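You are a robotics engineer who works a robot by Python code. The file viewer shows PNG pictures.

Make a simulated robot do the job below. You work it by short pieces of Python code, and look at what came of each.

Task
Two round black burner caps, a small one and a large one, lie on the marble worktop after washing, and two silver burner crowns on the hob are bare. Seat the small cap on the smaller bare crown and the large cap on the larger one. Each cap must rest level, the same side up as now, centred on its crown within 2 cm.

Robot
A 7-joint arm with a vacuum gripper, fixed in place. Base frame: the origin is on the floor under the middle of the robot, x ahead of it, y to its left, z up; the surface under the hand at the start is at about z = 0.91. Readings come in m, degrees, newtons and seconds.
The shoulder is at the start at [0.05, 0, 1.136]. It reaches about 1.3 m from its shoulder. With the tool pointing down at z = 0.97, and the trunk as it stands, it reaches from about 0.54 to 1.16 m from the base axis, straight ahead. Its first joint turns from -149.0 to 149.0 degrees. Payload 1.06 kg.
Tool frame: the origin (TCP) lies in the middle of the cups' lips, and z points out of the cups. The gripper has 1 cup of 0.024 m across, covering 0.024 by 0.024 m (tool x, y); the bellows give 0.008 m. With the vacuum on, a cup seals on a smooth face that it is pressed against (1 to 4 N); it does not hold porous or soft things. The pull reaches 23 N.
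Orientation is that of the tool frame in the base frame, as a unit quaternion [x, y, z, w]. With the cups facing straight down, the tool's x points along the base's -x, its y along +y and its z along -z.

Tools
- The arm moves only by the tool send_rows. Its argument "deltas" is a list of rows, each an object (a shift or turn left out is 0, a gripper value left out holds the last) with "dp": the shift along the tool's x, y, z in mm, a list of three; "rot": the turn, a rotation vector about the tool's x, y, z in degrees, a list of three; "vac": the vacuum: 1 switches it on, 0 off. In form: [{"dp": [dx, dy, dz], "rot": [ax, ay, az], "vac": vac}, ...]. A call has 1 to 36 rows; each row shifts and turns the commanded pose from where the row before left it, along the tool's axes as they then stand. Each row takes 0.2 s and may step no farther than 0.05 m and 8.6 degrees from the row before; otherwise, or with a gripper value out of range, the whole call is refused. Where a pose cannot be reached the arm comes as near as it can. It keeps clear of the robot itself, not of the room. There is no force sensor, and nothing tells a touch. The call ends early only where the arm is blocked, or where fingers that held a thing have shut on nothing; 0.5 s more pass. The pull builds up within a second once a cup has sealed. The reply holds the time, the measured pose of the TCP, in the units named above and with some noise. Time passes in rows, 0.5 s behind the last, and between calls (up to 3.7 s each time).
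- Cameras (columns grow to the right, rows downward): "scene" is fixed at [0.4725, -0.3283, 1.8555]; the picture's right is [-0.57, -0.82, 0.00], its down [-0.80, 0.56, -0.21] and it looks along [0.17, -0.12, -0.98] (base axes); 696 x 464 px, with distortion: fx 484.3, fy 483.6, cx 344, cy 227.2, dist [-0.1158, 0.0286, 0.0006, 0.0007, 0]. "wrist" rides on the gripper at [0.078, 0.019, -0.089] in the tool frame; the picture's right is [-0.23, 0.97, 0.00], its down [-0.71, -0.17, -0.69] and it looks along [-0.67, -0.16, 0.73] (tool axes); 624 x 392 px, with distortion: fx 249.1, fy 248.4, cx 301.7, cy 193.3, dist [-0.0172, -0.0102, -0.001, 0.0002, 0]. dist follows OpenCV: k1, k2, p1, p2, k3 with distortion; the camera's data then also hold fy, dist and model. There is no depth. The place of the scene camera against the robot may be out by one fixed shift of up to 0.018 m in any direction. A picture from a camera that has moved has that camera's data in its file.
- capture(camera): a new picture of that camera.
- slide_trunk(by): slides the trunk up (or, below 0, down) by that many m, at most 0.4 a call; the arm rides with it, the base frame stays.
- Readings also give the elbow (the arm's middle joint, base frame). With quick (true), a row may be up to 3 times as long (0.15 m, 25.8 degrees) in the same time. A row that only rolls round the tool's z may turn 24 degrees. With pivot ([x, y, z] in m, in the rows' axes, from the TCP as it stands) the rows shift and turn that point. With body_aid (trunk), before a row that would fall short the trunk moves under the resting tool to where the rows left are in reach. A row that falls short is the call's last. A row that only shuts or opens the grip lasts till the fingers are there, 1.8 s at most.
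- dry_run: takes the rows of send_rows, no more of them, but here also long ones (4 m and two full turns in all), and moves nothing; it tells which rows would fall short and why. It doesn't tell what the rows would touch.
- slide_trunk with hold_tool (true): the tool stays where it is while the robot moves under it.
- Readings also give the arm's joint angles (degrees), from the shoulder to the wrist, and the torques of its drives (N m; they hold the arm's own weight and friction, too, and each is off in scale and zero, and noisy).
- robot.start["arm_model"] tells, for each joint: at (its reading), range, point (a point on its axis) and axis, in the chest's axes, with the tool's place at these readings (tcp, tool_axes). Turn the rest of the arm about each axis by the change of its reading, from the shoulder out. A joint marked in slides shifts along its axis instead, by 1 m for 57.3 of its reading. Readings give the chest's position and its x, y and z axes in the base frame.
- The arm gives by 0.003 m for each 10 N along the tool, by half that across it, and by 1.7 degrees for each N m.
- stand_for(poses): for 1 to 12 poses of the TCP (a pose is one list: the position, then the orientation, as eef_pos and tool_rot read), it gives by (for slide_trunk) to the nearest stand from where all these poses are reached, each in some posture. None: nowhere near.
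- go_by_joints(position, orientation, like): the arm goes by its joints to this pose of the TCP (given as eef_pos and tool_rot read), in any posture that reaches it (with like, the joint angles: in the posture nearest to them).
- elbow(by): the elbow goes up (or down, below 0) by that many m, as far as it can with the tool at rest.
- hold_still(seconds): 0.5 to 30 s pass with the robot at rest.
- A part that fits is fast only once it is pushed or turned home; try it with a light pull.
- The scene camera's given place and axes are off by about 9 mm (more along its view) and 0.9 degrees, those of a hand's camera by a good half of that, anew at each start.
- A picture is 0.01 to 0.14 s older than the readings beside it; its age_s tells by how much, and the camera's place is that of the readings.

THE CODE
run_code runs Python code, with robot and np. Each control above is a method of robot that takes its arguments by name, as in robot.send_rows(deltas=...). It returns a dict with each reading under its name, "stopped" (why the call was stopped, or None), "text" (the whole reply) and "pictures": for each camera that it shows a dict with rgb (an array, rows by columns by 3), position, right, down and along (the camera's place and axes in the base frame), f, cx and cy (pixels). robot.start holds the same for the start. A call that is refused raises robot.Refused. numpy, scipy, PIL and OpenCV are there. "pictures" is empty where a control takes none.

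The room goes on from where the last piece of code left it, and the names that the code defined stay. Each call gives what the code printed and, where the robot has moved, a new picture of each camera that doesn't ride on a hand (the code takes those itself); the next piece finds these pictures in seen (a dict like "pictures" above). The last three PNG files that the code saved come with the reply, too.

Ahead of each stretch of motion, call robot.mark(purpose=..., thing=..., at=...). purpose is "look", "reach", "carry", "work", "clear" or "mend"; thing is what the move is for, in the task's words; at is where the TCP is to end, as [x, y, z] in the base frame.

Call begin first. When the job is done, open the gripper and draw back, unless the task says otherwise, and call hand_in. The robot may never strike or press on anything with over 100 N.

Request:
begin()

```text
The code runs in /workdir/runs/start0.
clock: 0.0
eef_pos: [0.8902, -0.3011, 1.1805]
tool_rot: [-0.001, 1.0, 0.001, 0.0]
joint angles: [19.8, 105.0, 11.8, 13.6, 0.0, -105.0, -19.8]
joint torques: [-0.11, 25.67, 10.42, 6.86, 0.07, -0.07, -0.27]
elbow: [0.799, -0.2685, 1.3494]
trunk travel left (down, up): [-0.631, 0.079]
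chest position: [0.001, -0.0009, 1.1361]
chest axes: [[1.0, 0.0002, 0.0], [-0.0002, 1.0, 0.0], [0.0, 0.0, 1.0]]
at 0 s; pictures: scene
```

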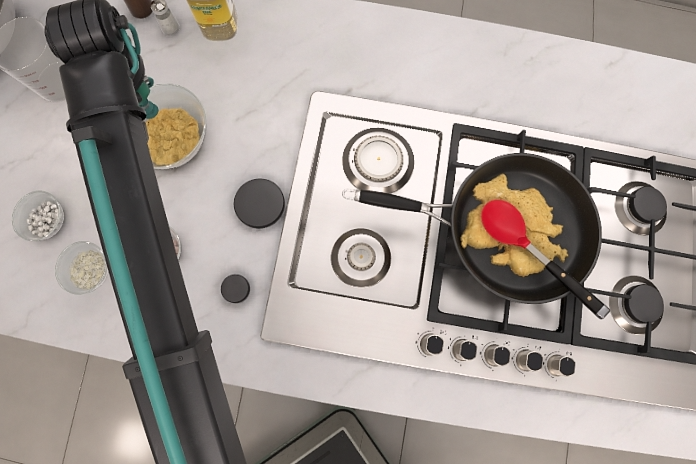

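```python
import cv2, json
from PIL import Image
s=robot.start
for k,v in s.items():
    if k!='pictures': print(k, v)
for k,p in s['pictures'].items():
    print(k,{a:b for a,b in p.items() if a!='rgb'})
sc=robot.capture(camera='scene')['pictures']['scene']
r=robot.capture(camera='wrist')
w0=r['pictures']['wrist']
print({a:b for a,b in w0.items() if a!='rgb'})
Image.fromarray(sc['rgb']).resize((1392,928),Image.LANCZOS).save('sc.png')
Image.fromarray(sc['rgb'][90:350,200:500]).resize((1200,1040),Image.LANCZOS).save('sc_crop.png')
Image.fromarray(w0['rgb']).resize((1248,784),Image.LANCZOS).save('w0.png')
```

```text
stopped None
text clock: 0.0
eef_pos: [0.8902, -0.3011, 1.1805]
tool_rot: [-0.001, 1.0, 0.001, 0.0]
joint angles: [19.8, 105.0, 11.8, 13.6, 0.0, -105.0, -19.8]
joint torques: [-0.11, 25.67, 10.42, 6.86, 0.07, -0.07, -0.27]
elbow: [0.799, -0.2685, 1.3494]
trunk travel left (down, up): [-0.631, 0.079]
chest position: [0.001, -0.0009, 1.1361]
chest axes: [[1.0, 0.0002, 0.0], [-0.0002, 1.0, 0.0], [0.0, 0.0, 1.0]]
clock 0.0
eef_pos [0.8902, -0.3011, 1.1805]
tool_rot [-0.001, 1.0, 0.001, 0.0]
joint angles [19.8, 105.0, 11.8, 13.6, 0.0, -105.0, -19.8]
joint torques [-0.11, 25.67, 10.42, 6.86, 0.07, -0.07, -0.27]
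elbow [0.799, -0.2685, 1.3494]
trunk travel left (down, up) [-0.631, 0.079]
chest position [0.001, -0.0009, 1.1361]
chest axes [[1.0, 0.0002, 0.0], [-0.0002, 1.0, 0.0], [0.0, 0.0, 1.0]]
arm_model {'at': [19.76, 104.95, 11.84, 13.56, 0.0, -104.96, -19.77], 'range': [[-147.0, 147.0], [38.0, 138.0], [0.0, 18.0], [0.0, 18.0], [-164.0, 164.0], [-115.0, 115.0], [-172.0, 172.0]], 'point': [[0.05, 0.0, -0.1299], [0.05, 0.0, 0.0001], [0.5652, -0.1851, 0.1463], [0.7986, -0.2689, 0.2125], [0.7986, -0.2689, 0.2125], [0.8895, -0.3016, 0.2383], [0.8895, -0.3016, 0.1733]], 'axis': [[0.0, 0.0, -1.0], [-0.3381, -0.9411, 0.0], [0.9093, -0.3266, 0.258], [0.9093, -0.3266, 0.258], [0.9093, -0.3266, 0.258], [-0.3381, -0.9411, 0.0], [0.0, 0.0, -1.0]], 'slides': [False, False, True, True, False, False, False], 'tcp': [0.8895, -0.3016, 0.0453], 'tool_axes': [[-1.0, -0.0001, 0.0], [-0.0001, 1.0, 0.0], [0.0, 0.0, -1.0]]}
scene {'position': array([ 0.4725, -0.3283,  1.8555]), 'right': array([-0.5732, -0.8194,  0.    ]), 'down': array([-0.8013,  0.5605, -0.2091]), 'along': array([ 0.1713, -0.1199, -0.9779]), 'f': 484.3, 'cx': 344.0, 'cy': 227.2, 'fy': 483.6, 'dist': array([-0.1158,  0.0286,  0.0006,  0.0007,  0.    ]), 'model': 'radial', 'age_s': 0.086}
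wrist {'position': array([ 0.811 , -0.2814,  1.2695]), 'right': array([ 2.356e-01,  9.718e-01, -1.000e-04]), 'down': array([ 0.7075, -0.1714,  0.6857]), 'along': array([ 0.6664, -0.1616, -0.7278]), 'f': 249.1, 'cx': 301.7, 'cy': 193.3, 'fy': 248.4, 'dist': array([-0.0172, -0.0102, -0.001 ,  0.0002,  0.    ]), 'model': 'radial', 'age_s': 0.045}
{'position': array([ 0.811 , -0.2814,  1.2695]), 'right': array([ 2.356e-01,  9.718e-01, -1.000e-04]), 'down': array([ 0.7075, -0.1714,  0.6857]), 'along': array([ 0.6664, -0.1616, -0.7278]), 'f': 249.1, 'cx': 301.7, 'cy': 193.3, 'fy': 248.4, 'dist': array([-0.0172, -0.0102, -0.001 ,  0.0002,  0.    ]), 'model': 'radial', 'age_s': 0.045}
at 0 s; pictures: sc.png, sc_crop.png, w0.png
```

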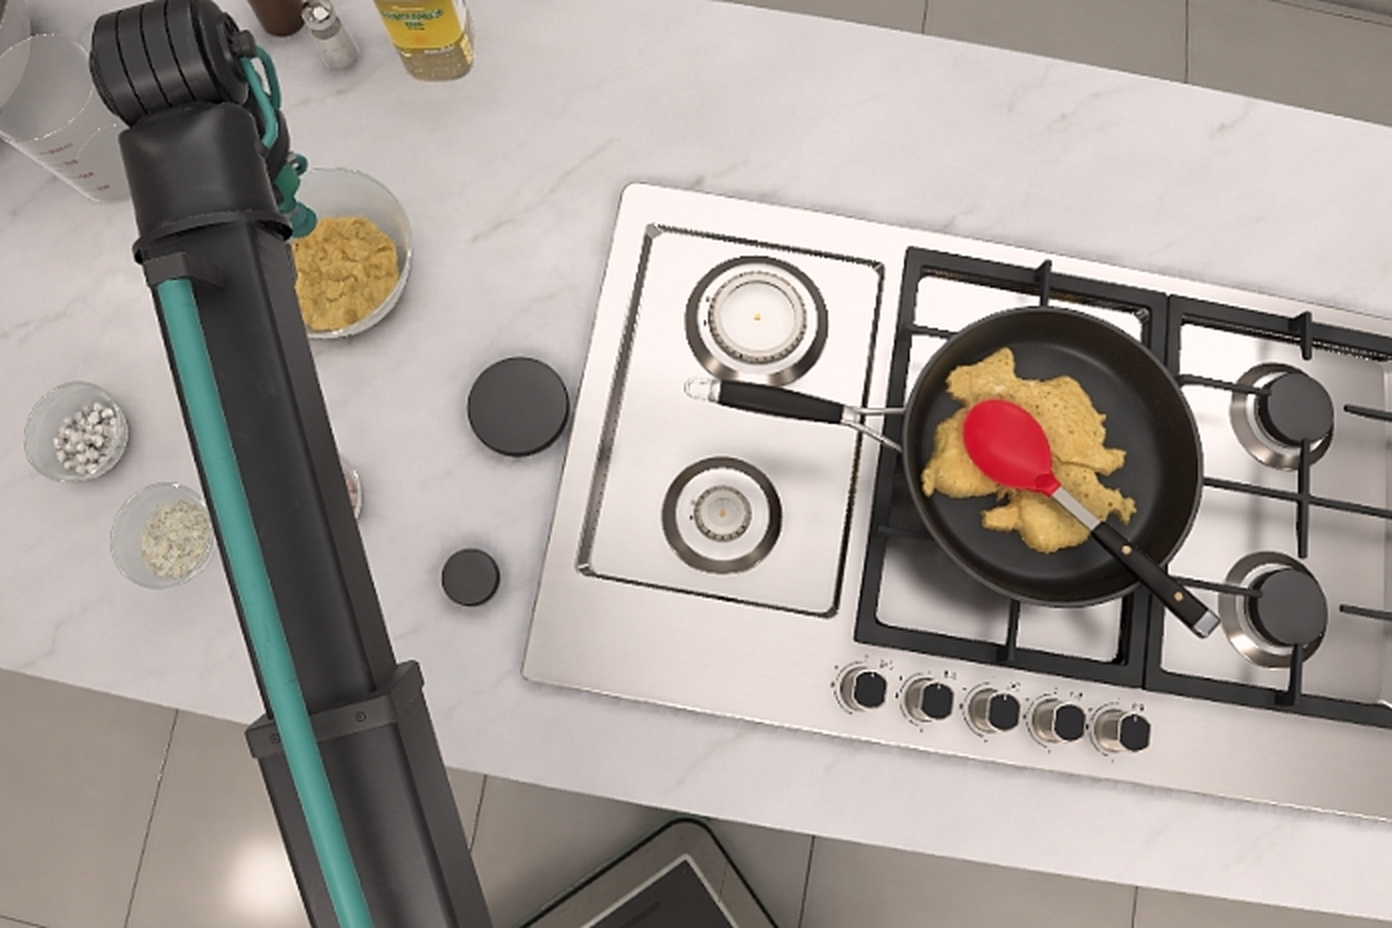

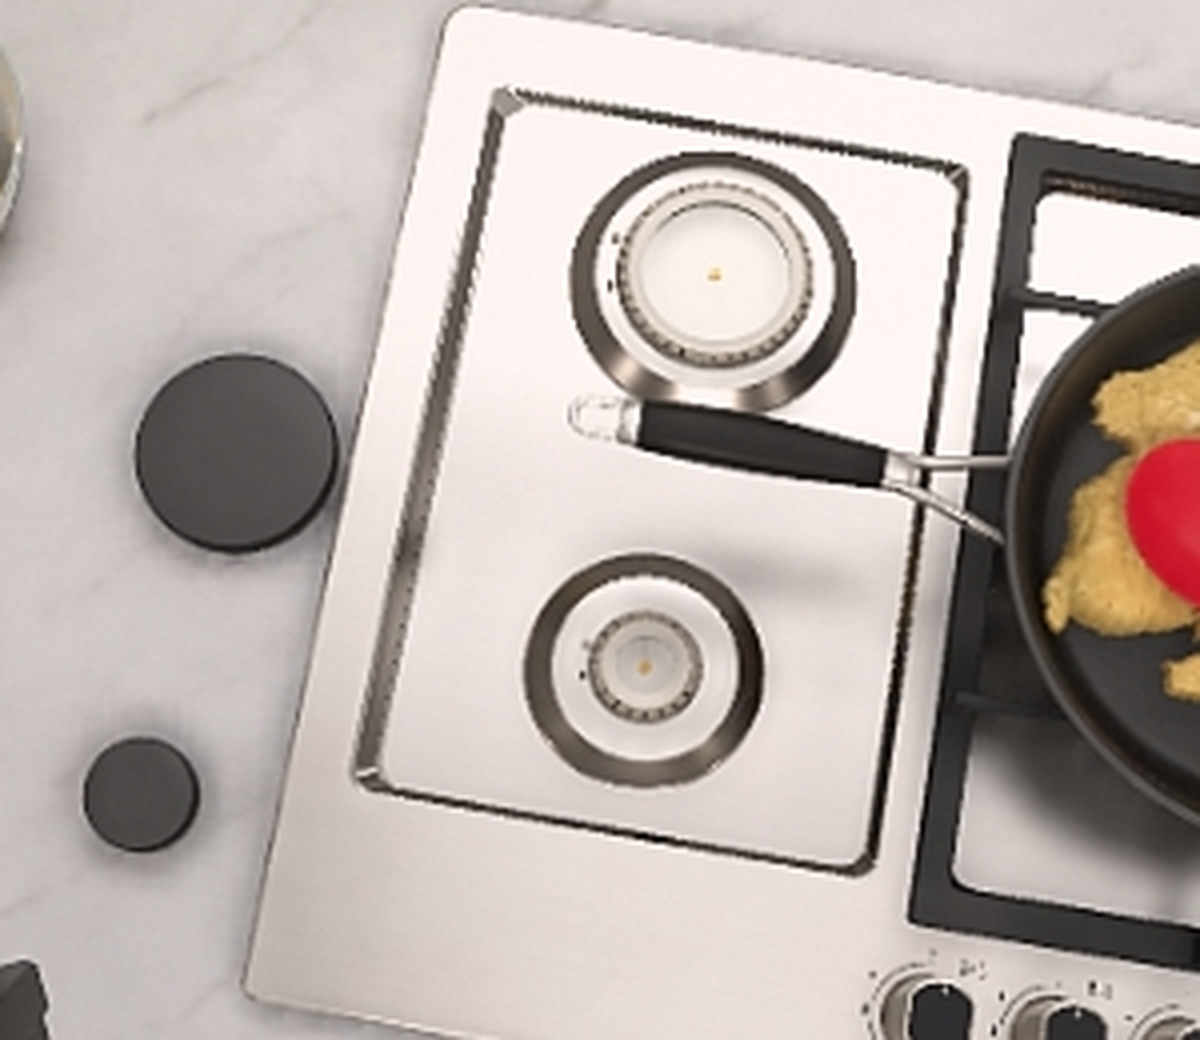

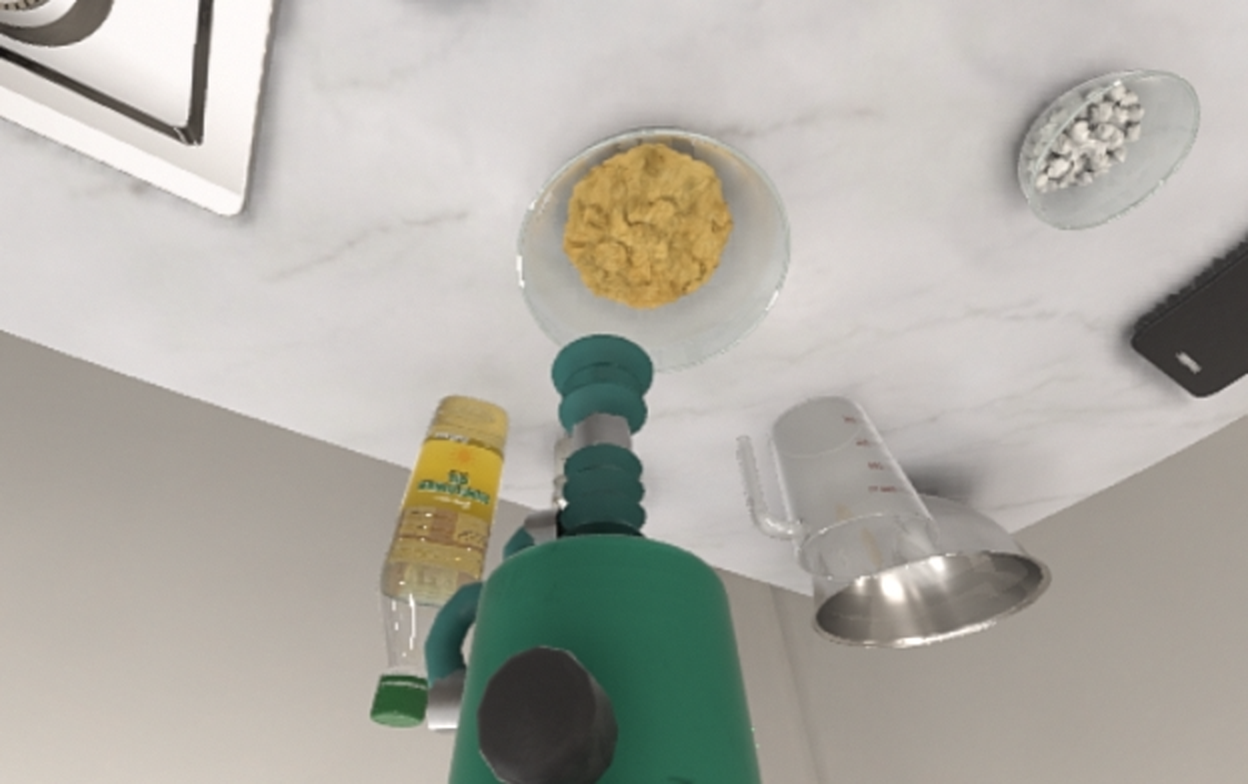

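```python
from scipy.spatial.transform import Rotation as R
def K(p): return np.array([[p['f'],0,p['cx']],[0,p['fy'],p['cy']],[0,0,1.]])
def Rc(p):
    M=np.array([p['right'],p['down'],p['along']]).T
    u,_,vt=np.linalg.svd(M); return u@vt
def ray(p,uv):
    uv=np.array(uv,float).reshape(-1,1,2)
    n=cv2.undistortPointsIter(uv,K(p),np.array(p['dist']),None,None,(3,100,1e-10)).reshape(-1,2)
    d=np.c_[n,np.ones(len(n))]@Rc(p).T
    return d/np.linalg.norm(d,axis=1,keepdims=True)
def bp(p,uv,z):
    d=ray(p,uv); o=np.array(p['position'])
    return np.squeeze(o+d*((z-o[2])/d[:,2])[:,None])
def proj(p,X):
    X=(np.array(X,float).reshape(-1,3)-p['position'])@Rc(p)
    uv,_=cv2.projectPoints(X,np.zeros(3),np.zeros(3),K(p),np.array(p['dist']))
    return np.squeeze(uv)
def tri(obs):
    A=np.zeros((3,3));b=np.zeros(3)
    for p,uv in obs:
        d=ray(p,uv)[0];M=np.eye(3)-np.outer(d,d);A+=M;b+=M@p['position']
    X=np.linalg.solve(A,b)
    return X,[np.round(proj(p,X)-uv,1) for p,uv in obs]
np.set_printoptions(precision=4,suppress=True)
c=lambda u,v:(200+(u+.5)/4-.5,90+(v+.5)/4-.5)
for n,uv,z in [('Lcap',c(236,448),.92),('Scap',c(140,793),.92),('Lcrown',c(715,272),.94),('Scrown',c(645,665),.94),('h_tip',c(570,415),1.02),('h_mid',c(760,442),1.01),('h_end',c(890,468),1.0),('corner',c(455,8),.915),('corner2',c(245,990),.915)]:
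    print(n,uv,bp(sc,uv,z))
print('L diam',np.linalg.norm(bp(sc,c(136,450),.92)-bp(sc,c(337,450),.92)))
print('S diam',np.linalg.norm(bp(sc,c(84,793),.92)-bp(sc,c(197,793),.92)))
print('Lcr diam',np.linalg.norm(bp(sc,c(618,273),.94)-bp(sc,c(813,273),.94)))
print('Scr diam',np.linalg.norm(bp(sc,c(588,665),.94)-bp(sc,c(703,665),.94)))
print(tri([(sc,c(455,8)),(w0,(117,107))]))
print(tri([(sc,c(497,88)),(w0,(98.5,72))]))
print(proj(sc,s['eef_pos']), proj(w0,s['eef_pos']))
Image.fromarray(sc['rgb'][0:160,40:240]).resize((1200,960),Image.LANCZOS).save('sc_crop.png')
```

```text
Lcap (258.625, 201.625) [ 0.7777 -0.3327  0.92  ]
Scap (234.625, 287.875) [ 0.6593 -0.2002  0.92  ]
Lcrown (378.375, 157.625) [ 0.7103 -0.5786  0.94  ]
Scrown (360.875, 255.875) [ 0.5685 -0.4348  0.94  ]
h_tip (342.125, 193.375) [ 0.6717 -0.4636  1.02  ]
h_mid (389.625, 200.125) [ 0.6144 -0.5283  1.01  ]
h_end (422.125, 206.625) [ 0.5721 -0.5723  1.    ]
corner (313.375, 91.625) [ 0.9177 -0.5599  0.915 ]
corner2 (260.875, 337.125) [ 0.5521 -0.1901  0.915 ]
L diam 0.10162070876923046
S diam 0.05543929313000694
Lcr diam 0.0976531426856144
Scr diam 0.05491956258495868
(array([ 0.8898, -0.5459,  0.9652]), [array([0.5, 1.9]), array([0.2, 3.2])])
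(array([ 0.846 , -0.5405,  0.9592]), [array([0.1, 0.9]), array([-0. ,  1.5])])
[173.8072 111.4274] [300.7137 189.9587]
at 0 s; pictures: sc_crop.png
```

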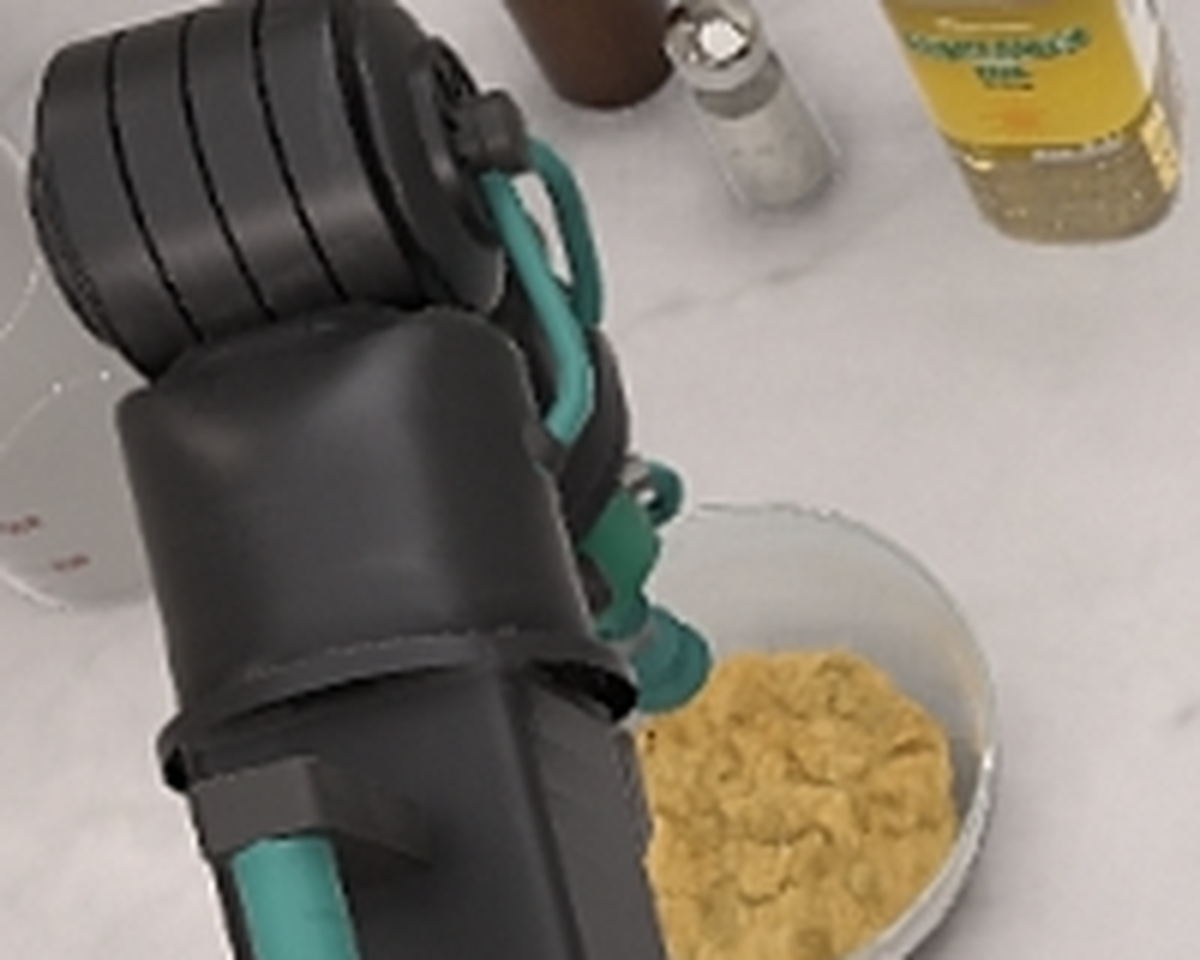

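```python
def crop(p,x0,y0,x1,y1,k,name,gamma=1):
    a=p['rgb'][y0:y1,x0:x1]
    a=(255*(a/255.)**gamma).astype(np.uint8)
    Image.fromarray(a).resize(((x1-x0)*k,(y1-y0)*k),Image.BICUBIC).save(name)
print(bp(w0,(117,107),.915), bp(sc,c(455,8),.915))
print(bp(w0,(98.5,72),.915), bp(sc,c(497,88),.915))
print(bp(sc,(149.5,109.5),1.1805), s['eef_pos'])
crop(w0,250,150,350,290,7,'a.png')
crop(w0,0,0,160,120,7,'b.png')
R0=R.from_quat([0,1,0,0])
def Ryaw(a): return R.from_euler('z',a,degrees=True)*R0
q=Ryaw(-105).as_quat().tolist()
print(robot.stand_for(poses=[[.638,-.23,.92]+q,[.757,-.363,.92]+q,[.547,-.465,.94]+q,[.69,-.61,.94]+q]))
```

```text
[ 0.8985 -0.5863  0.915 ] [ 0.9177 -0.5599  0.915 ]
[ 0.8493 -0.5758  0.915 ] [ 0.8662 -0.5519  0.915 ]
[ 0.9161 -0.2714  1.1805] [0.8902, -0.3011, 1.1805]
{'stopped': None, 'text': 'by: 0.0', 'by': 0.0, 'pictures': {}}
at 0 s; pictures: scene, a.png, b.png
```

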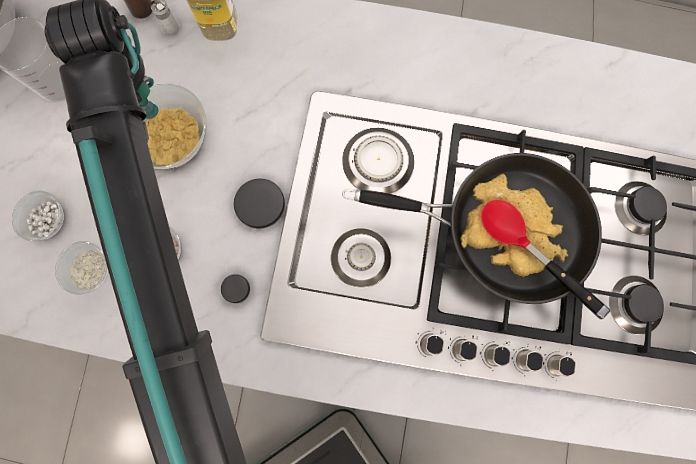

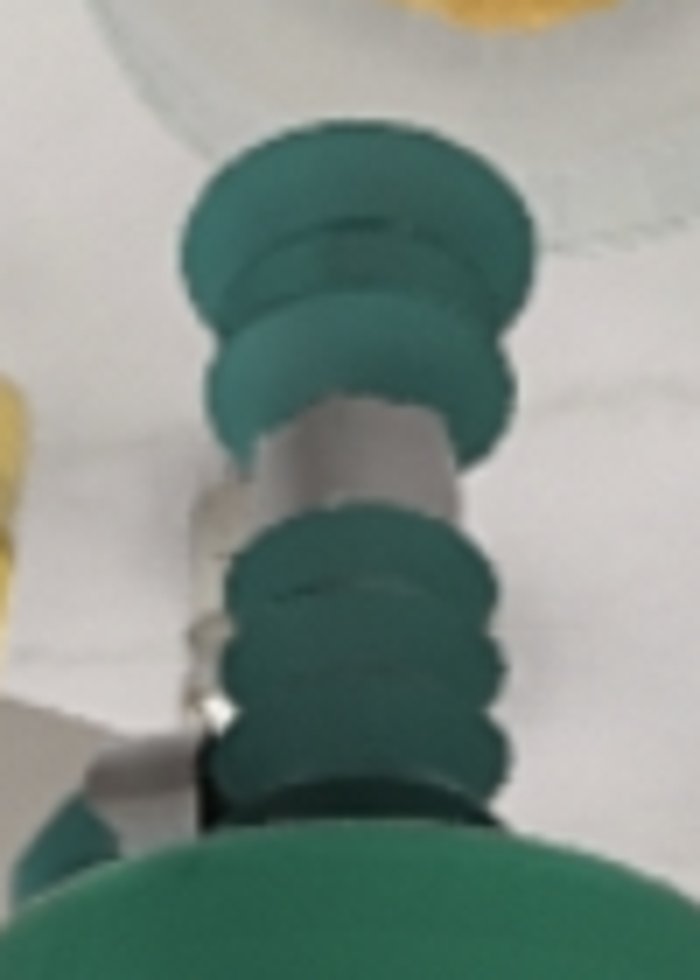

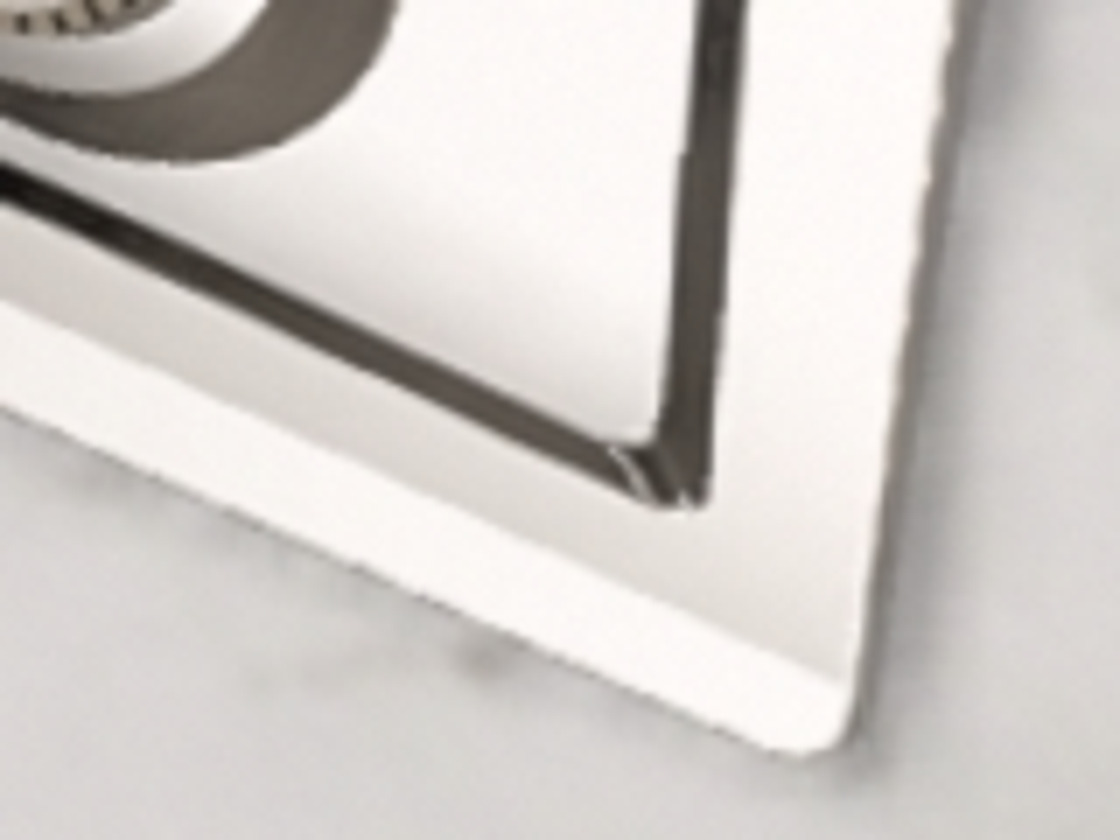

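```python
cmd={'p':np.array(s['eef_pos']),'R':R.from_quat(s['tool_rot'])}
def rows_for(poses,vac=None):
    p,Rr=cmd['p'].copy(),cmd['R']; out=[]
    for i,(pn,Rn) in enumerate(poses):
        row={'dp':(Rr.inv().apply(pn-p)*1000).tolist(),'rot':(Rr.inv()*Rn).as_rotvec(degrees=True).tolist()}
        if vac is not None and i in vac: row['vac']=vac[i]
        out.append(row); p,Rr=pn,Rn
    return out
def ease(n): 
    t=np.arange(1,n+1)/n; return .5-.5*np.cos(np.pi*t)
def trap(n,k=2):
    v=np.minimum(np.minimum(np.arange(1,n+1),np.arange(n,0,-1)),k+1).astype(float); return np.cumsum(v)/v.sum()
def line(p1,R1,n,prof=ease):
    p0,Ra=cmd['p'],cmd['R']; rv=(Ra.inv()*R1).as_rotvec()
    return [(p0+(np.array(p1)-p0)*t,Ra*R.from_rotvec(rv*t)) for t in prof(n)]
W=[(w0,s)]; S=[(sc,s)]
def run(poses,vac=None):
    r=robot.send_rows(deltas=rows_for(poses,vac))
    cmd['p'],cmd['R']=poses[-1]
    print(r['text']); print('cmd',cmd['p'],'stopped',r['stopped'])
    return r
def snap(r):
    w=robot.capture(camera='wrist')['pictures']['wrist']; W.append((w,r))
    s_=robot.capture(camera='scene')['pictures']['scene']; S.append((s_,r))
    Image.fromarray(w['rgb']).resize((1248,784),Image.LANCZOS).save('w.png')
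    return w
RY=Ryaw(-105)
P=line([.638,-.227,1.09],RY,15,trap)
d=robot.dry_run(deltas=rows_for(P)); print(d['text'])
```

```text
every row is in reach
at 0 s; pictures: scene
```

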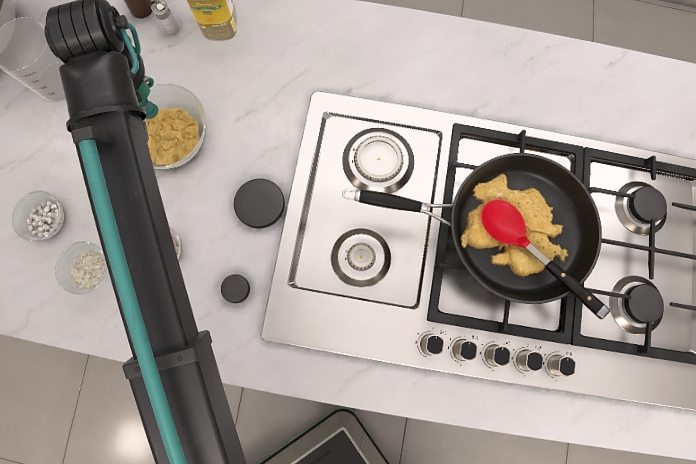

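```python
robot.mark(purpose='reach',thing='small burner cap',at=[.638,-.227,1.06])
r=run(line([.638,-.227,1.06],RY,15,trap))
w1=snap(r)
print({a:b for a,b in w1.items() if a!='rgb'})
```

```text
clock: 3.4
eef_pos: [0.638, -0.2266, 1.0614]
tool_rot: [0.794, 0.608, -0.001, 0.003]
joint angles: [21.0, 100.6, 3.8, 5.4, -0.3, -100.4, 84.1]
joint torques: [-0.39, 17.65, 8.55, 5.84, 0.11, 0.04, -0.29]
elbow: [0.5464, -0.1917, 1.2364]
joints allow a turn about the tool's z of: [80.0, -250.0]
trunk travel left (down, up): [-0.631, 0.079]
chest position: [0.0009, -0.0008, 1.1361]
chest axes: [[1.0, 0.0, 0.0001], [0.0, 1.0, -0.0001], [-0.0001, 0.0001, 1.0]]
cmd [ 0.638 -0.227  1.06 ] stopped None
{'position': array([ 0.6748, -0.1542,  1.1476]), 'right': array([ 0.8764, -0.4815,  0.0049]), 'down': array([-0.3524, -0.6345,  0.6879]), 'along': array([-0.3281, -0.6047, -0.7258]), 'f': 249.1, 'cx': 301.7, 'cy': 193.3, 'fy': 248.4, 'dist': array([-0.0172, -0.0102, -0.001 ,  0.0002,  0.    ]), 'model': 'radial', 'age_s': 0.022}
at 3 s; pictures: scene, w.png
```

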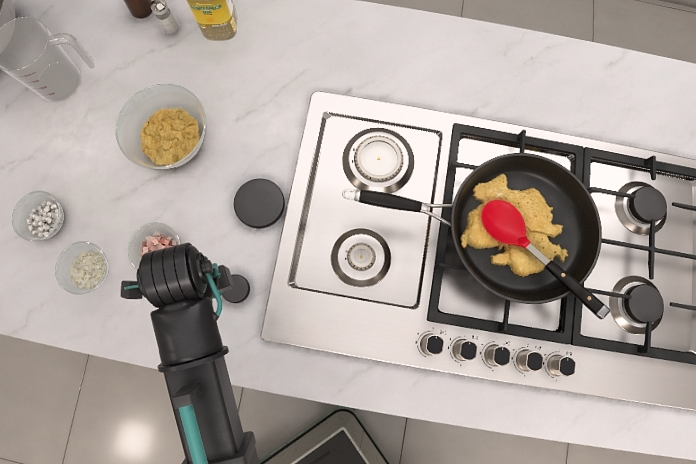

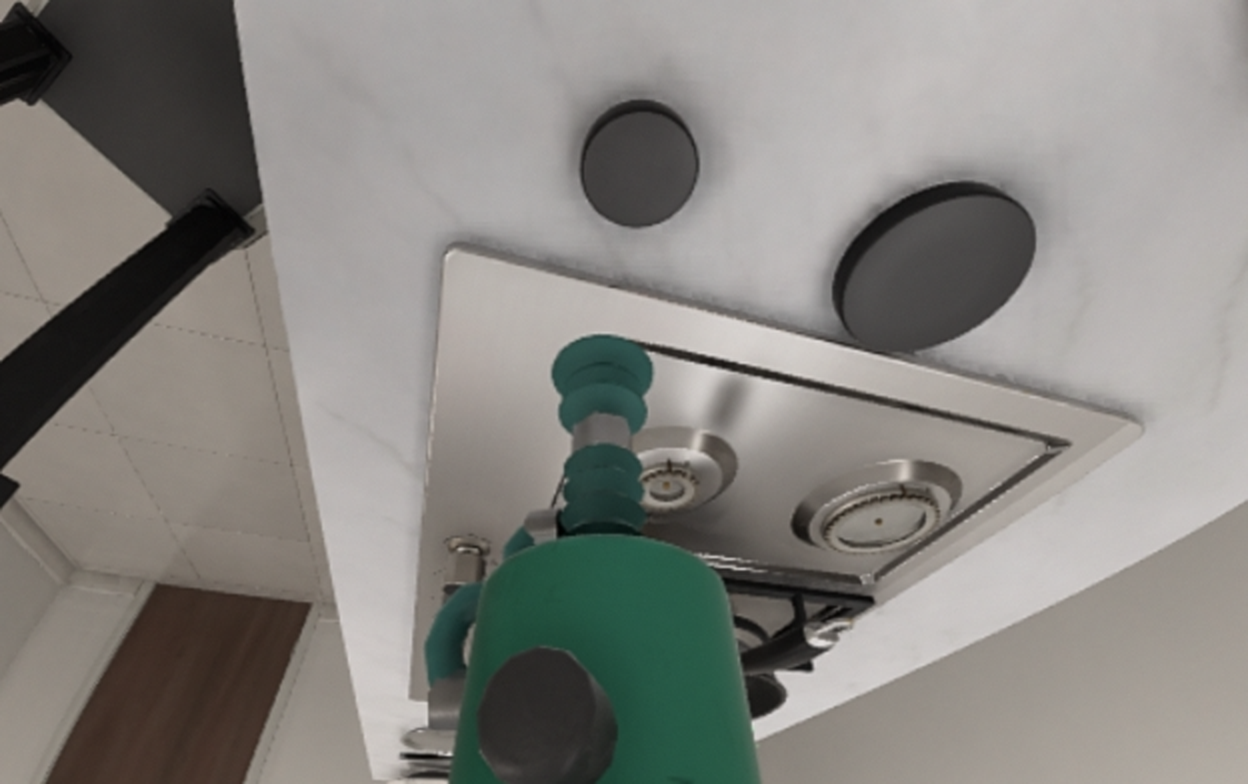

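```python
crop(w1,280,35,540,190,5,'a.png',.7)
crop(w1,305,200,495,345,7,'b.png')
crop(sc,325,120,425,295,7,'c.png',1.5)
```

```text
at 3 s; pictures: a.png, b.png, c.png
```

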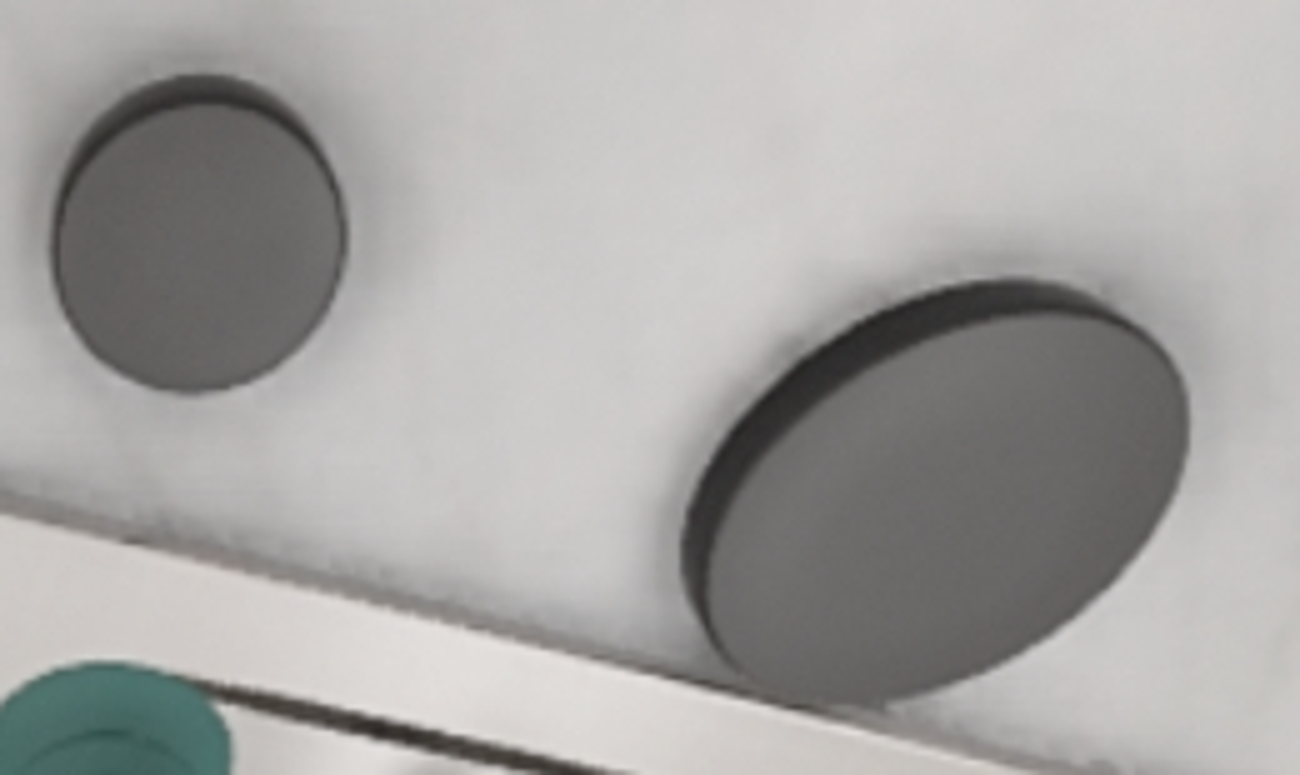

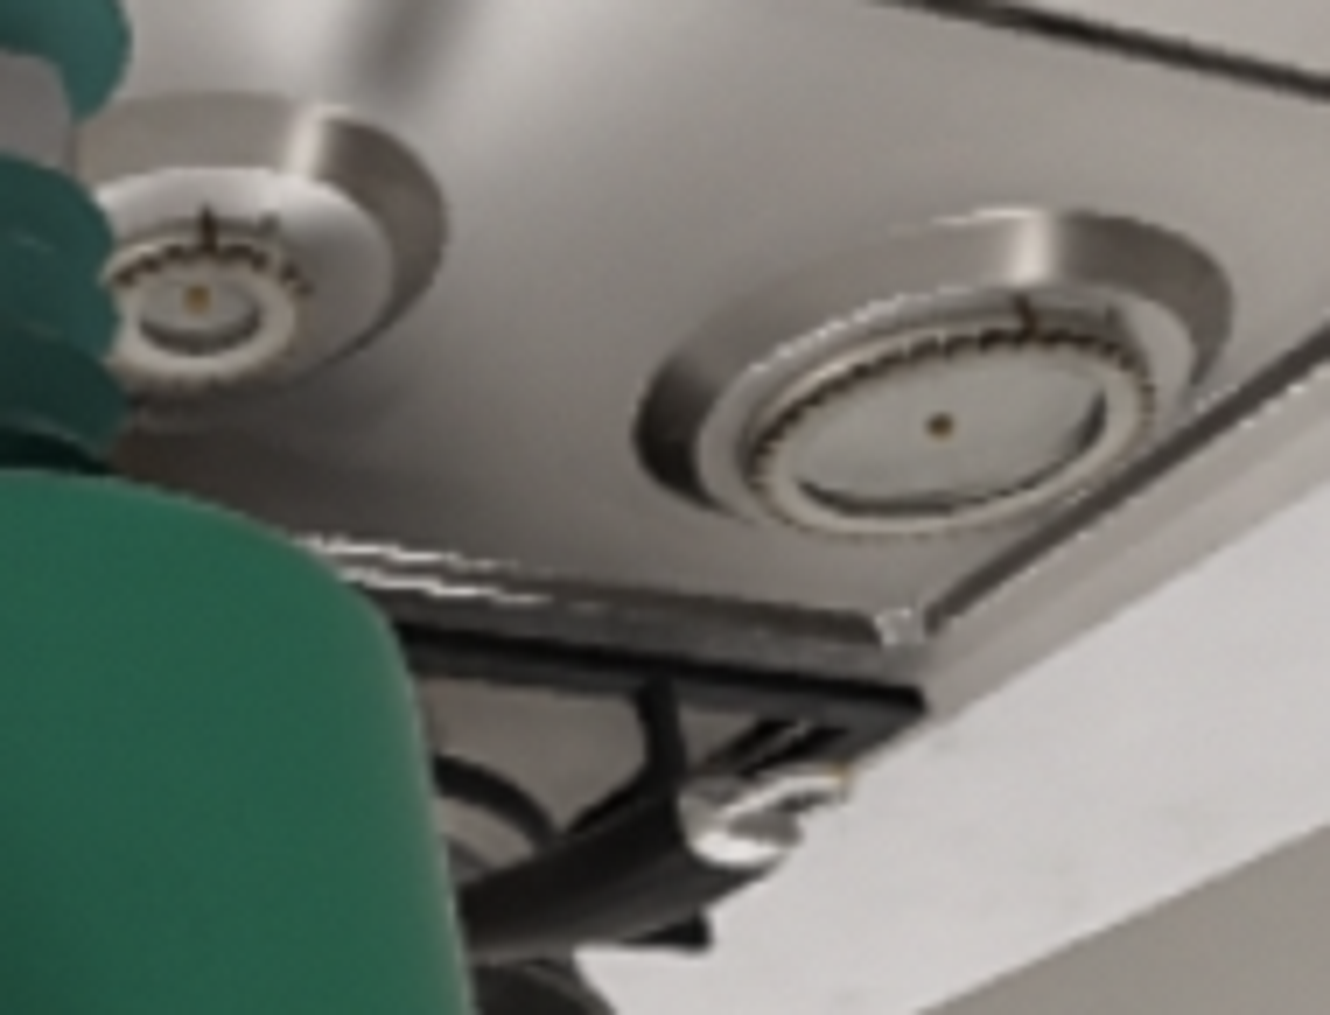

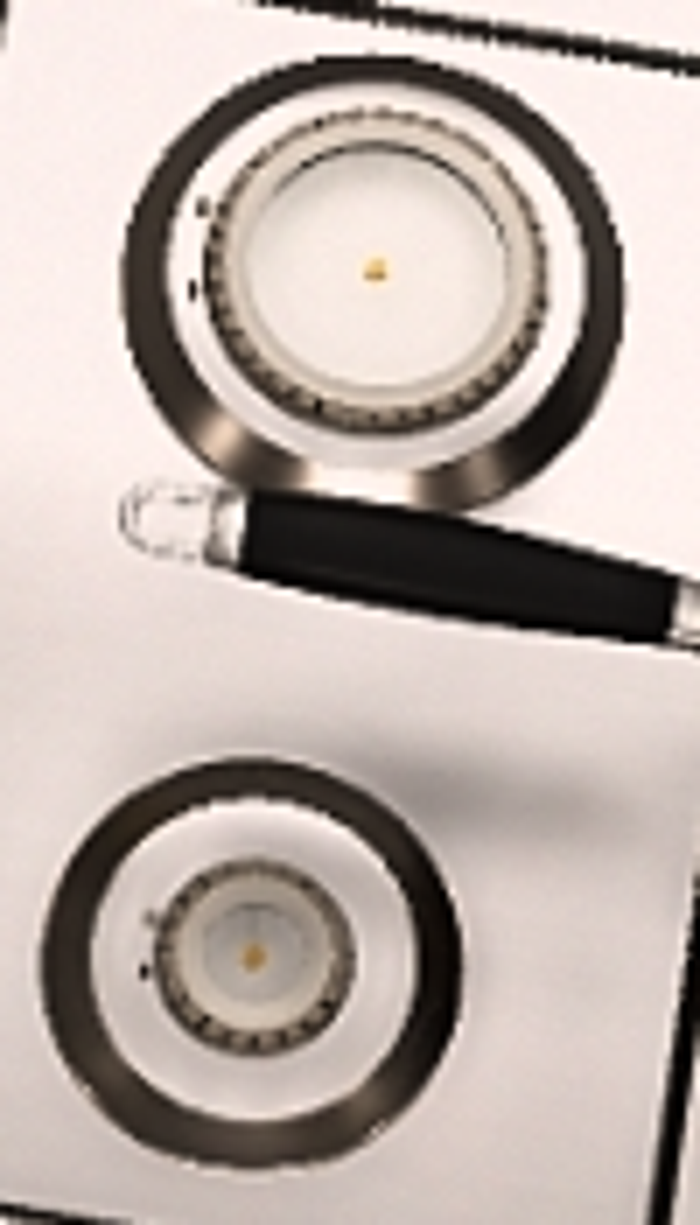

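```python
from scipy.optimize import least_squares
from scipy.ndimage import map_coordinates, gaussian_filter
def cv(x0,y0,k): return lambda u,v:(x0+(u+.5)/k-.5,y0+(v+.5)/k-.5)
A_=cv(280,35,5);B_=cv(305,200,7);C_=cv(325,120,7);D_=cv(0,0,7);F_=cv(0,0,2);E_=cv(250,150,7)
def edge_refine(p,pts,sign,half=2.5):
    # closed-curve points -> subpixel edges along normals; sign=+1: brighter outward
    g=gaussian_filter(p['rgb'].astype(float).mean(2),.5)
    pts=np.array(pts); t=np.roll(pts,-1,0)-np.roll(pts,1,0); n=np.c_[t[:,1],-t[:,0]]; n/=np.linalg.norm(n,axis=1,keepdims=True)
    if np.mean(np.sum(n*(pts-pts.mean(0)),1))<0: n=-n
    ss=np.arange(-half,half+.01,.1); out=[];st=[]
    for q,m in zip(pts,n):
        xy=q+ss[:,None]*m; v=map_coordinates(g,[xy[:,1],xy[:,0]],order=3,mode='nearest'); dv=np.gradient(v)*10
        dv=np.abs(dv) if sign==0 else dv*sign
        i=np.argmax(dv); out.append(xy[i]); st.append(dv[i] if 0<i<len(ss)-1 else 0)
    return np.array(out),np.array(st)
def circ(cx,cy,z,r,n=48):
    a=np.arange(n)*2*np.pi/n; return np.c_[cx+r*np.cos(a),cy+r*np.sin(a),np.full(n,z)]
def corr(p,d):
    q=dict(p); M=Rc(p); q['position']=np.array(p['position'])+M@d[:3]; M2=M@R.from_rotvec(d[3:]).as_matrix()
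    q['right'],q['down'],q['along']=M2.T; return q
PT={'Ljet':[(sc,C_(375,270)),(w1,B_(939,425))],
    'Sjet':[(sc,C_(253,957)),(w1,B_(197,297))],
    'cornA':[(sc,c(452,10)),(w0,D_(825,748)),(w1,F_(1143,429))],
    'recA':[(sc,c(497,88)),(w0,D_(692,510)),(w1,F_(1069,445))],
    'cornB':[(sc,c(247,993)),(w1,F_(449,248))],
    'recC':[(sc,c(967,170)),(w1,B_(910,643))],
    'htip':[(sc,C_(120,518)),(w1,B_(845,785))],
    'hfer':[(sc,C_(230,528)),(w1,B_(742,830))]}
CI={'Scap':[(w1,[A_(*q) for q in [(205,102),(270,118),(322,165),(343,235),(320,320),(260,377),(190,393),(120,370),(72,315),(59,250),(80,180),(135,122)]]),
            (sc,[c(*q) for q in [(84,793),(140,738),(195,792),(140,849)]])],
    'Lcap':[(w1,[A_(*q) for q in [(1050,311),(1140,335),(1189,420),(1160,530),(1060,630),(940,688),(840,705),(750,678),(708,590),(745,490),(830,398),(940,333)]]),
            (sc,[c(*q) for q in [(136,450),(236,353),(334,447),(233,545)]])]}
cup_pts=[E_(*q) for q in [(182,255),(200,195),(260,143),(358,120),(455,143),(515,195),(536,255),(522,310),(197,310)]]
def solve(verbose=True):
    pn=list(PT);cn=list(CI)
    x0=np.r_[np.zeros(12),np.concatenate([tri(PT[k])[0] for k in pn]),
       np.concatenate([np.r_[bp(CI[k][0][0],CI[k][0][1],.93).mean(0),.03] for k in cn])]
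    def cam(p,x): return corr(p,x[:6] if p['f']>400 else x[6:12])
    def res(x):
        o=[x[:3]/.012,x[3:6]/np.radians(.7),x[6:9]/.0035,x[9:12]/np.radians(.4)]
        o.append((proj(cam(sc,x),s['eef_pos'])-(149.7,109.8))/1.0)
        X=bp(cam(w0,x),cup_pts,s['eef_pos'][2]+.0003); d=np.linalg.norm(X[:,:2]-s['eef_pos'][:2],axis=1); o.append((d-d.mean())/.0005); o.append([(d.mean()-.012)/.0003])
        i=12
        for k in pn:
            sg=3 if k[0]=='h' else (.5 if 'jet' in k else 1.)
            for p,uv in PT[k]: o.append((proj(cam(p,x),x[i:i+3])-uv)/sg)
            i+=3
        for k in cn:
            for p,uv in CI[k]:
                q=cam(p,x);X=bp(q,uv,x[i+2]); d=np.linalg.norm(X[:,:2]-x[i:i+2],axis=1)-x[i+3]
                o.append(d/np.linalg.norm(X-q['position'],axis=1)*p['f']/.5*min(1,np.sqrt(8/len(uv))))
            i+=4
        return np.concatenate(o)
    so=least_squares(res,x0,x_scale=.01); x=so.x; sd=np.sqrt(np.diag(np.linalg.inv(so.jac.T@so.jac)))
    out={};i=12
    print('cost',2*so.cost,len(so.fun)-len(x)); print('scene',x[:3],np.degrees(x[3:6]));print('wrist',x[6:9],np.degrees(x[9:12]))
    for k in pn: out[k]=x[i:i+3];print(k,x[i:i+3],sd[i:i+3]);i+=3
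    for k in cn: out[k]=x[i:i+4];print(k,x[i:i+4],sd[i:i+4]);i+=4
    return out,(lambda p:cam(p,x))
E,CAM=solve()
```

```text
cost 20.48466648633876 48
scene [0.0099 0.0031 0.0288] [0.7338 1.2541 0.0357]
wrist [-0.0006  0.0016 -0.    ] [ 0.0082  0.2471 -0.169 ]
Ljet [ 0.7037 -0.612   0.9145] [0.002  0.0049 0.0042]
Sjet [ 0.5622 -0.4667  0.9162] [0.0019 0.0036 0.0035]
cornA [ 0.9018 -0.588   0.9118] [0.0031 0.0052 0.0049]
recA [ 0.8527 -0.5825  0.909 ] [0.0026 0.0049 0.0047]
cornB [ 0.5441 -0.2272  0.9102] [0.0025 0.002  0.0043]
recC [ 0.6784 -0.7563  0.9078] [0.003  0.0072 0.0054]
htip [ 0.6581 -0.4867  1.0362] [0.0031 0.0063 0.0046]
hfer [ 0.6389 -0.5073  1.0334] [0.0033 0.0065 0.0048]
Scap [ 0.6491 -0.2375  0.9186  0.0258] [0.001  0.0016 0.0038 0.0004]
Lcap [ 0.7649 -0.3661  0.9176  0.0484] [0.001  0.0024 0.0036 0.0005]
at 3 s; pictures: none, as the robot has not moved
```

```python
robot.mark(purpose='reach',thing='small burner cap',at=[.649,-.2375,.955])
r=run(line([.649,-.2375,.955],RY,6,trap))
w2=snap(r)
print({a:b for a,b in w2.items() if a!='rgb'})
crop(w2,220,70,390,230,7,'a.png',.7)
```

```text
clock: 5.1
eef_pos: [0.6486, -0.2375, 0.9553]
tool_rot: [0.794, 0.608, -0.001, 0.003]
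joint angles: [21.6, 91.1, 3.9, 5.5, -0.3, -91.0, 83.4]
joint torques: [-0.75, 18.41, 1.36, 1.13, 0.04, 0.09, -0.15]
elbow: [0.557, -0.1986, 1.1474]
joints allow a turn about the tool's z of: [80.0, -250.0]
trunk travel left (down, up): [-0.631, 0.079]
chest position: [0.0009, -0.0009, 1.1361]
chest axes: [[1.0, 0.0, 0.0001], [0.0, 1.0, 0.0], [-0.0001, 0.0, 1.0]]
cmd [ 0.649  -0.2375  0.955 ] stopped None
{'position': array([ 0.6862, -0.1662,  1.0433]), 'right': array([ 0.8773, -0.4799,  0.0038]), 'down': array([-0.35  , -0.6344,  0.6892]), 'along': array([-0.3283, -0.6059, -0.7246]), 'f': 249.1, 'cx': 301.7, 'cy': 193.3, 'fy': 248.4, 'dist': array([-0.0172, -0.0102, -0.001 ,  0.0002,  0.    ]), 'model': 'radial', 'age_s': 0.053}
at 5 s; pictures: scene, w.png, a.png
```

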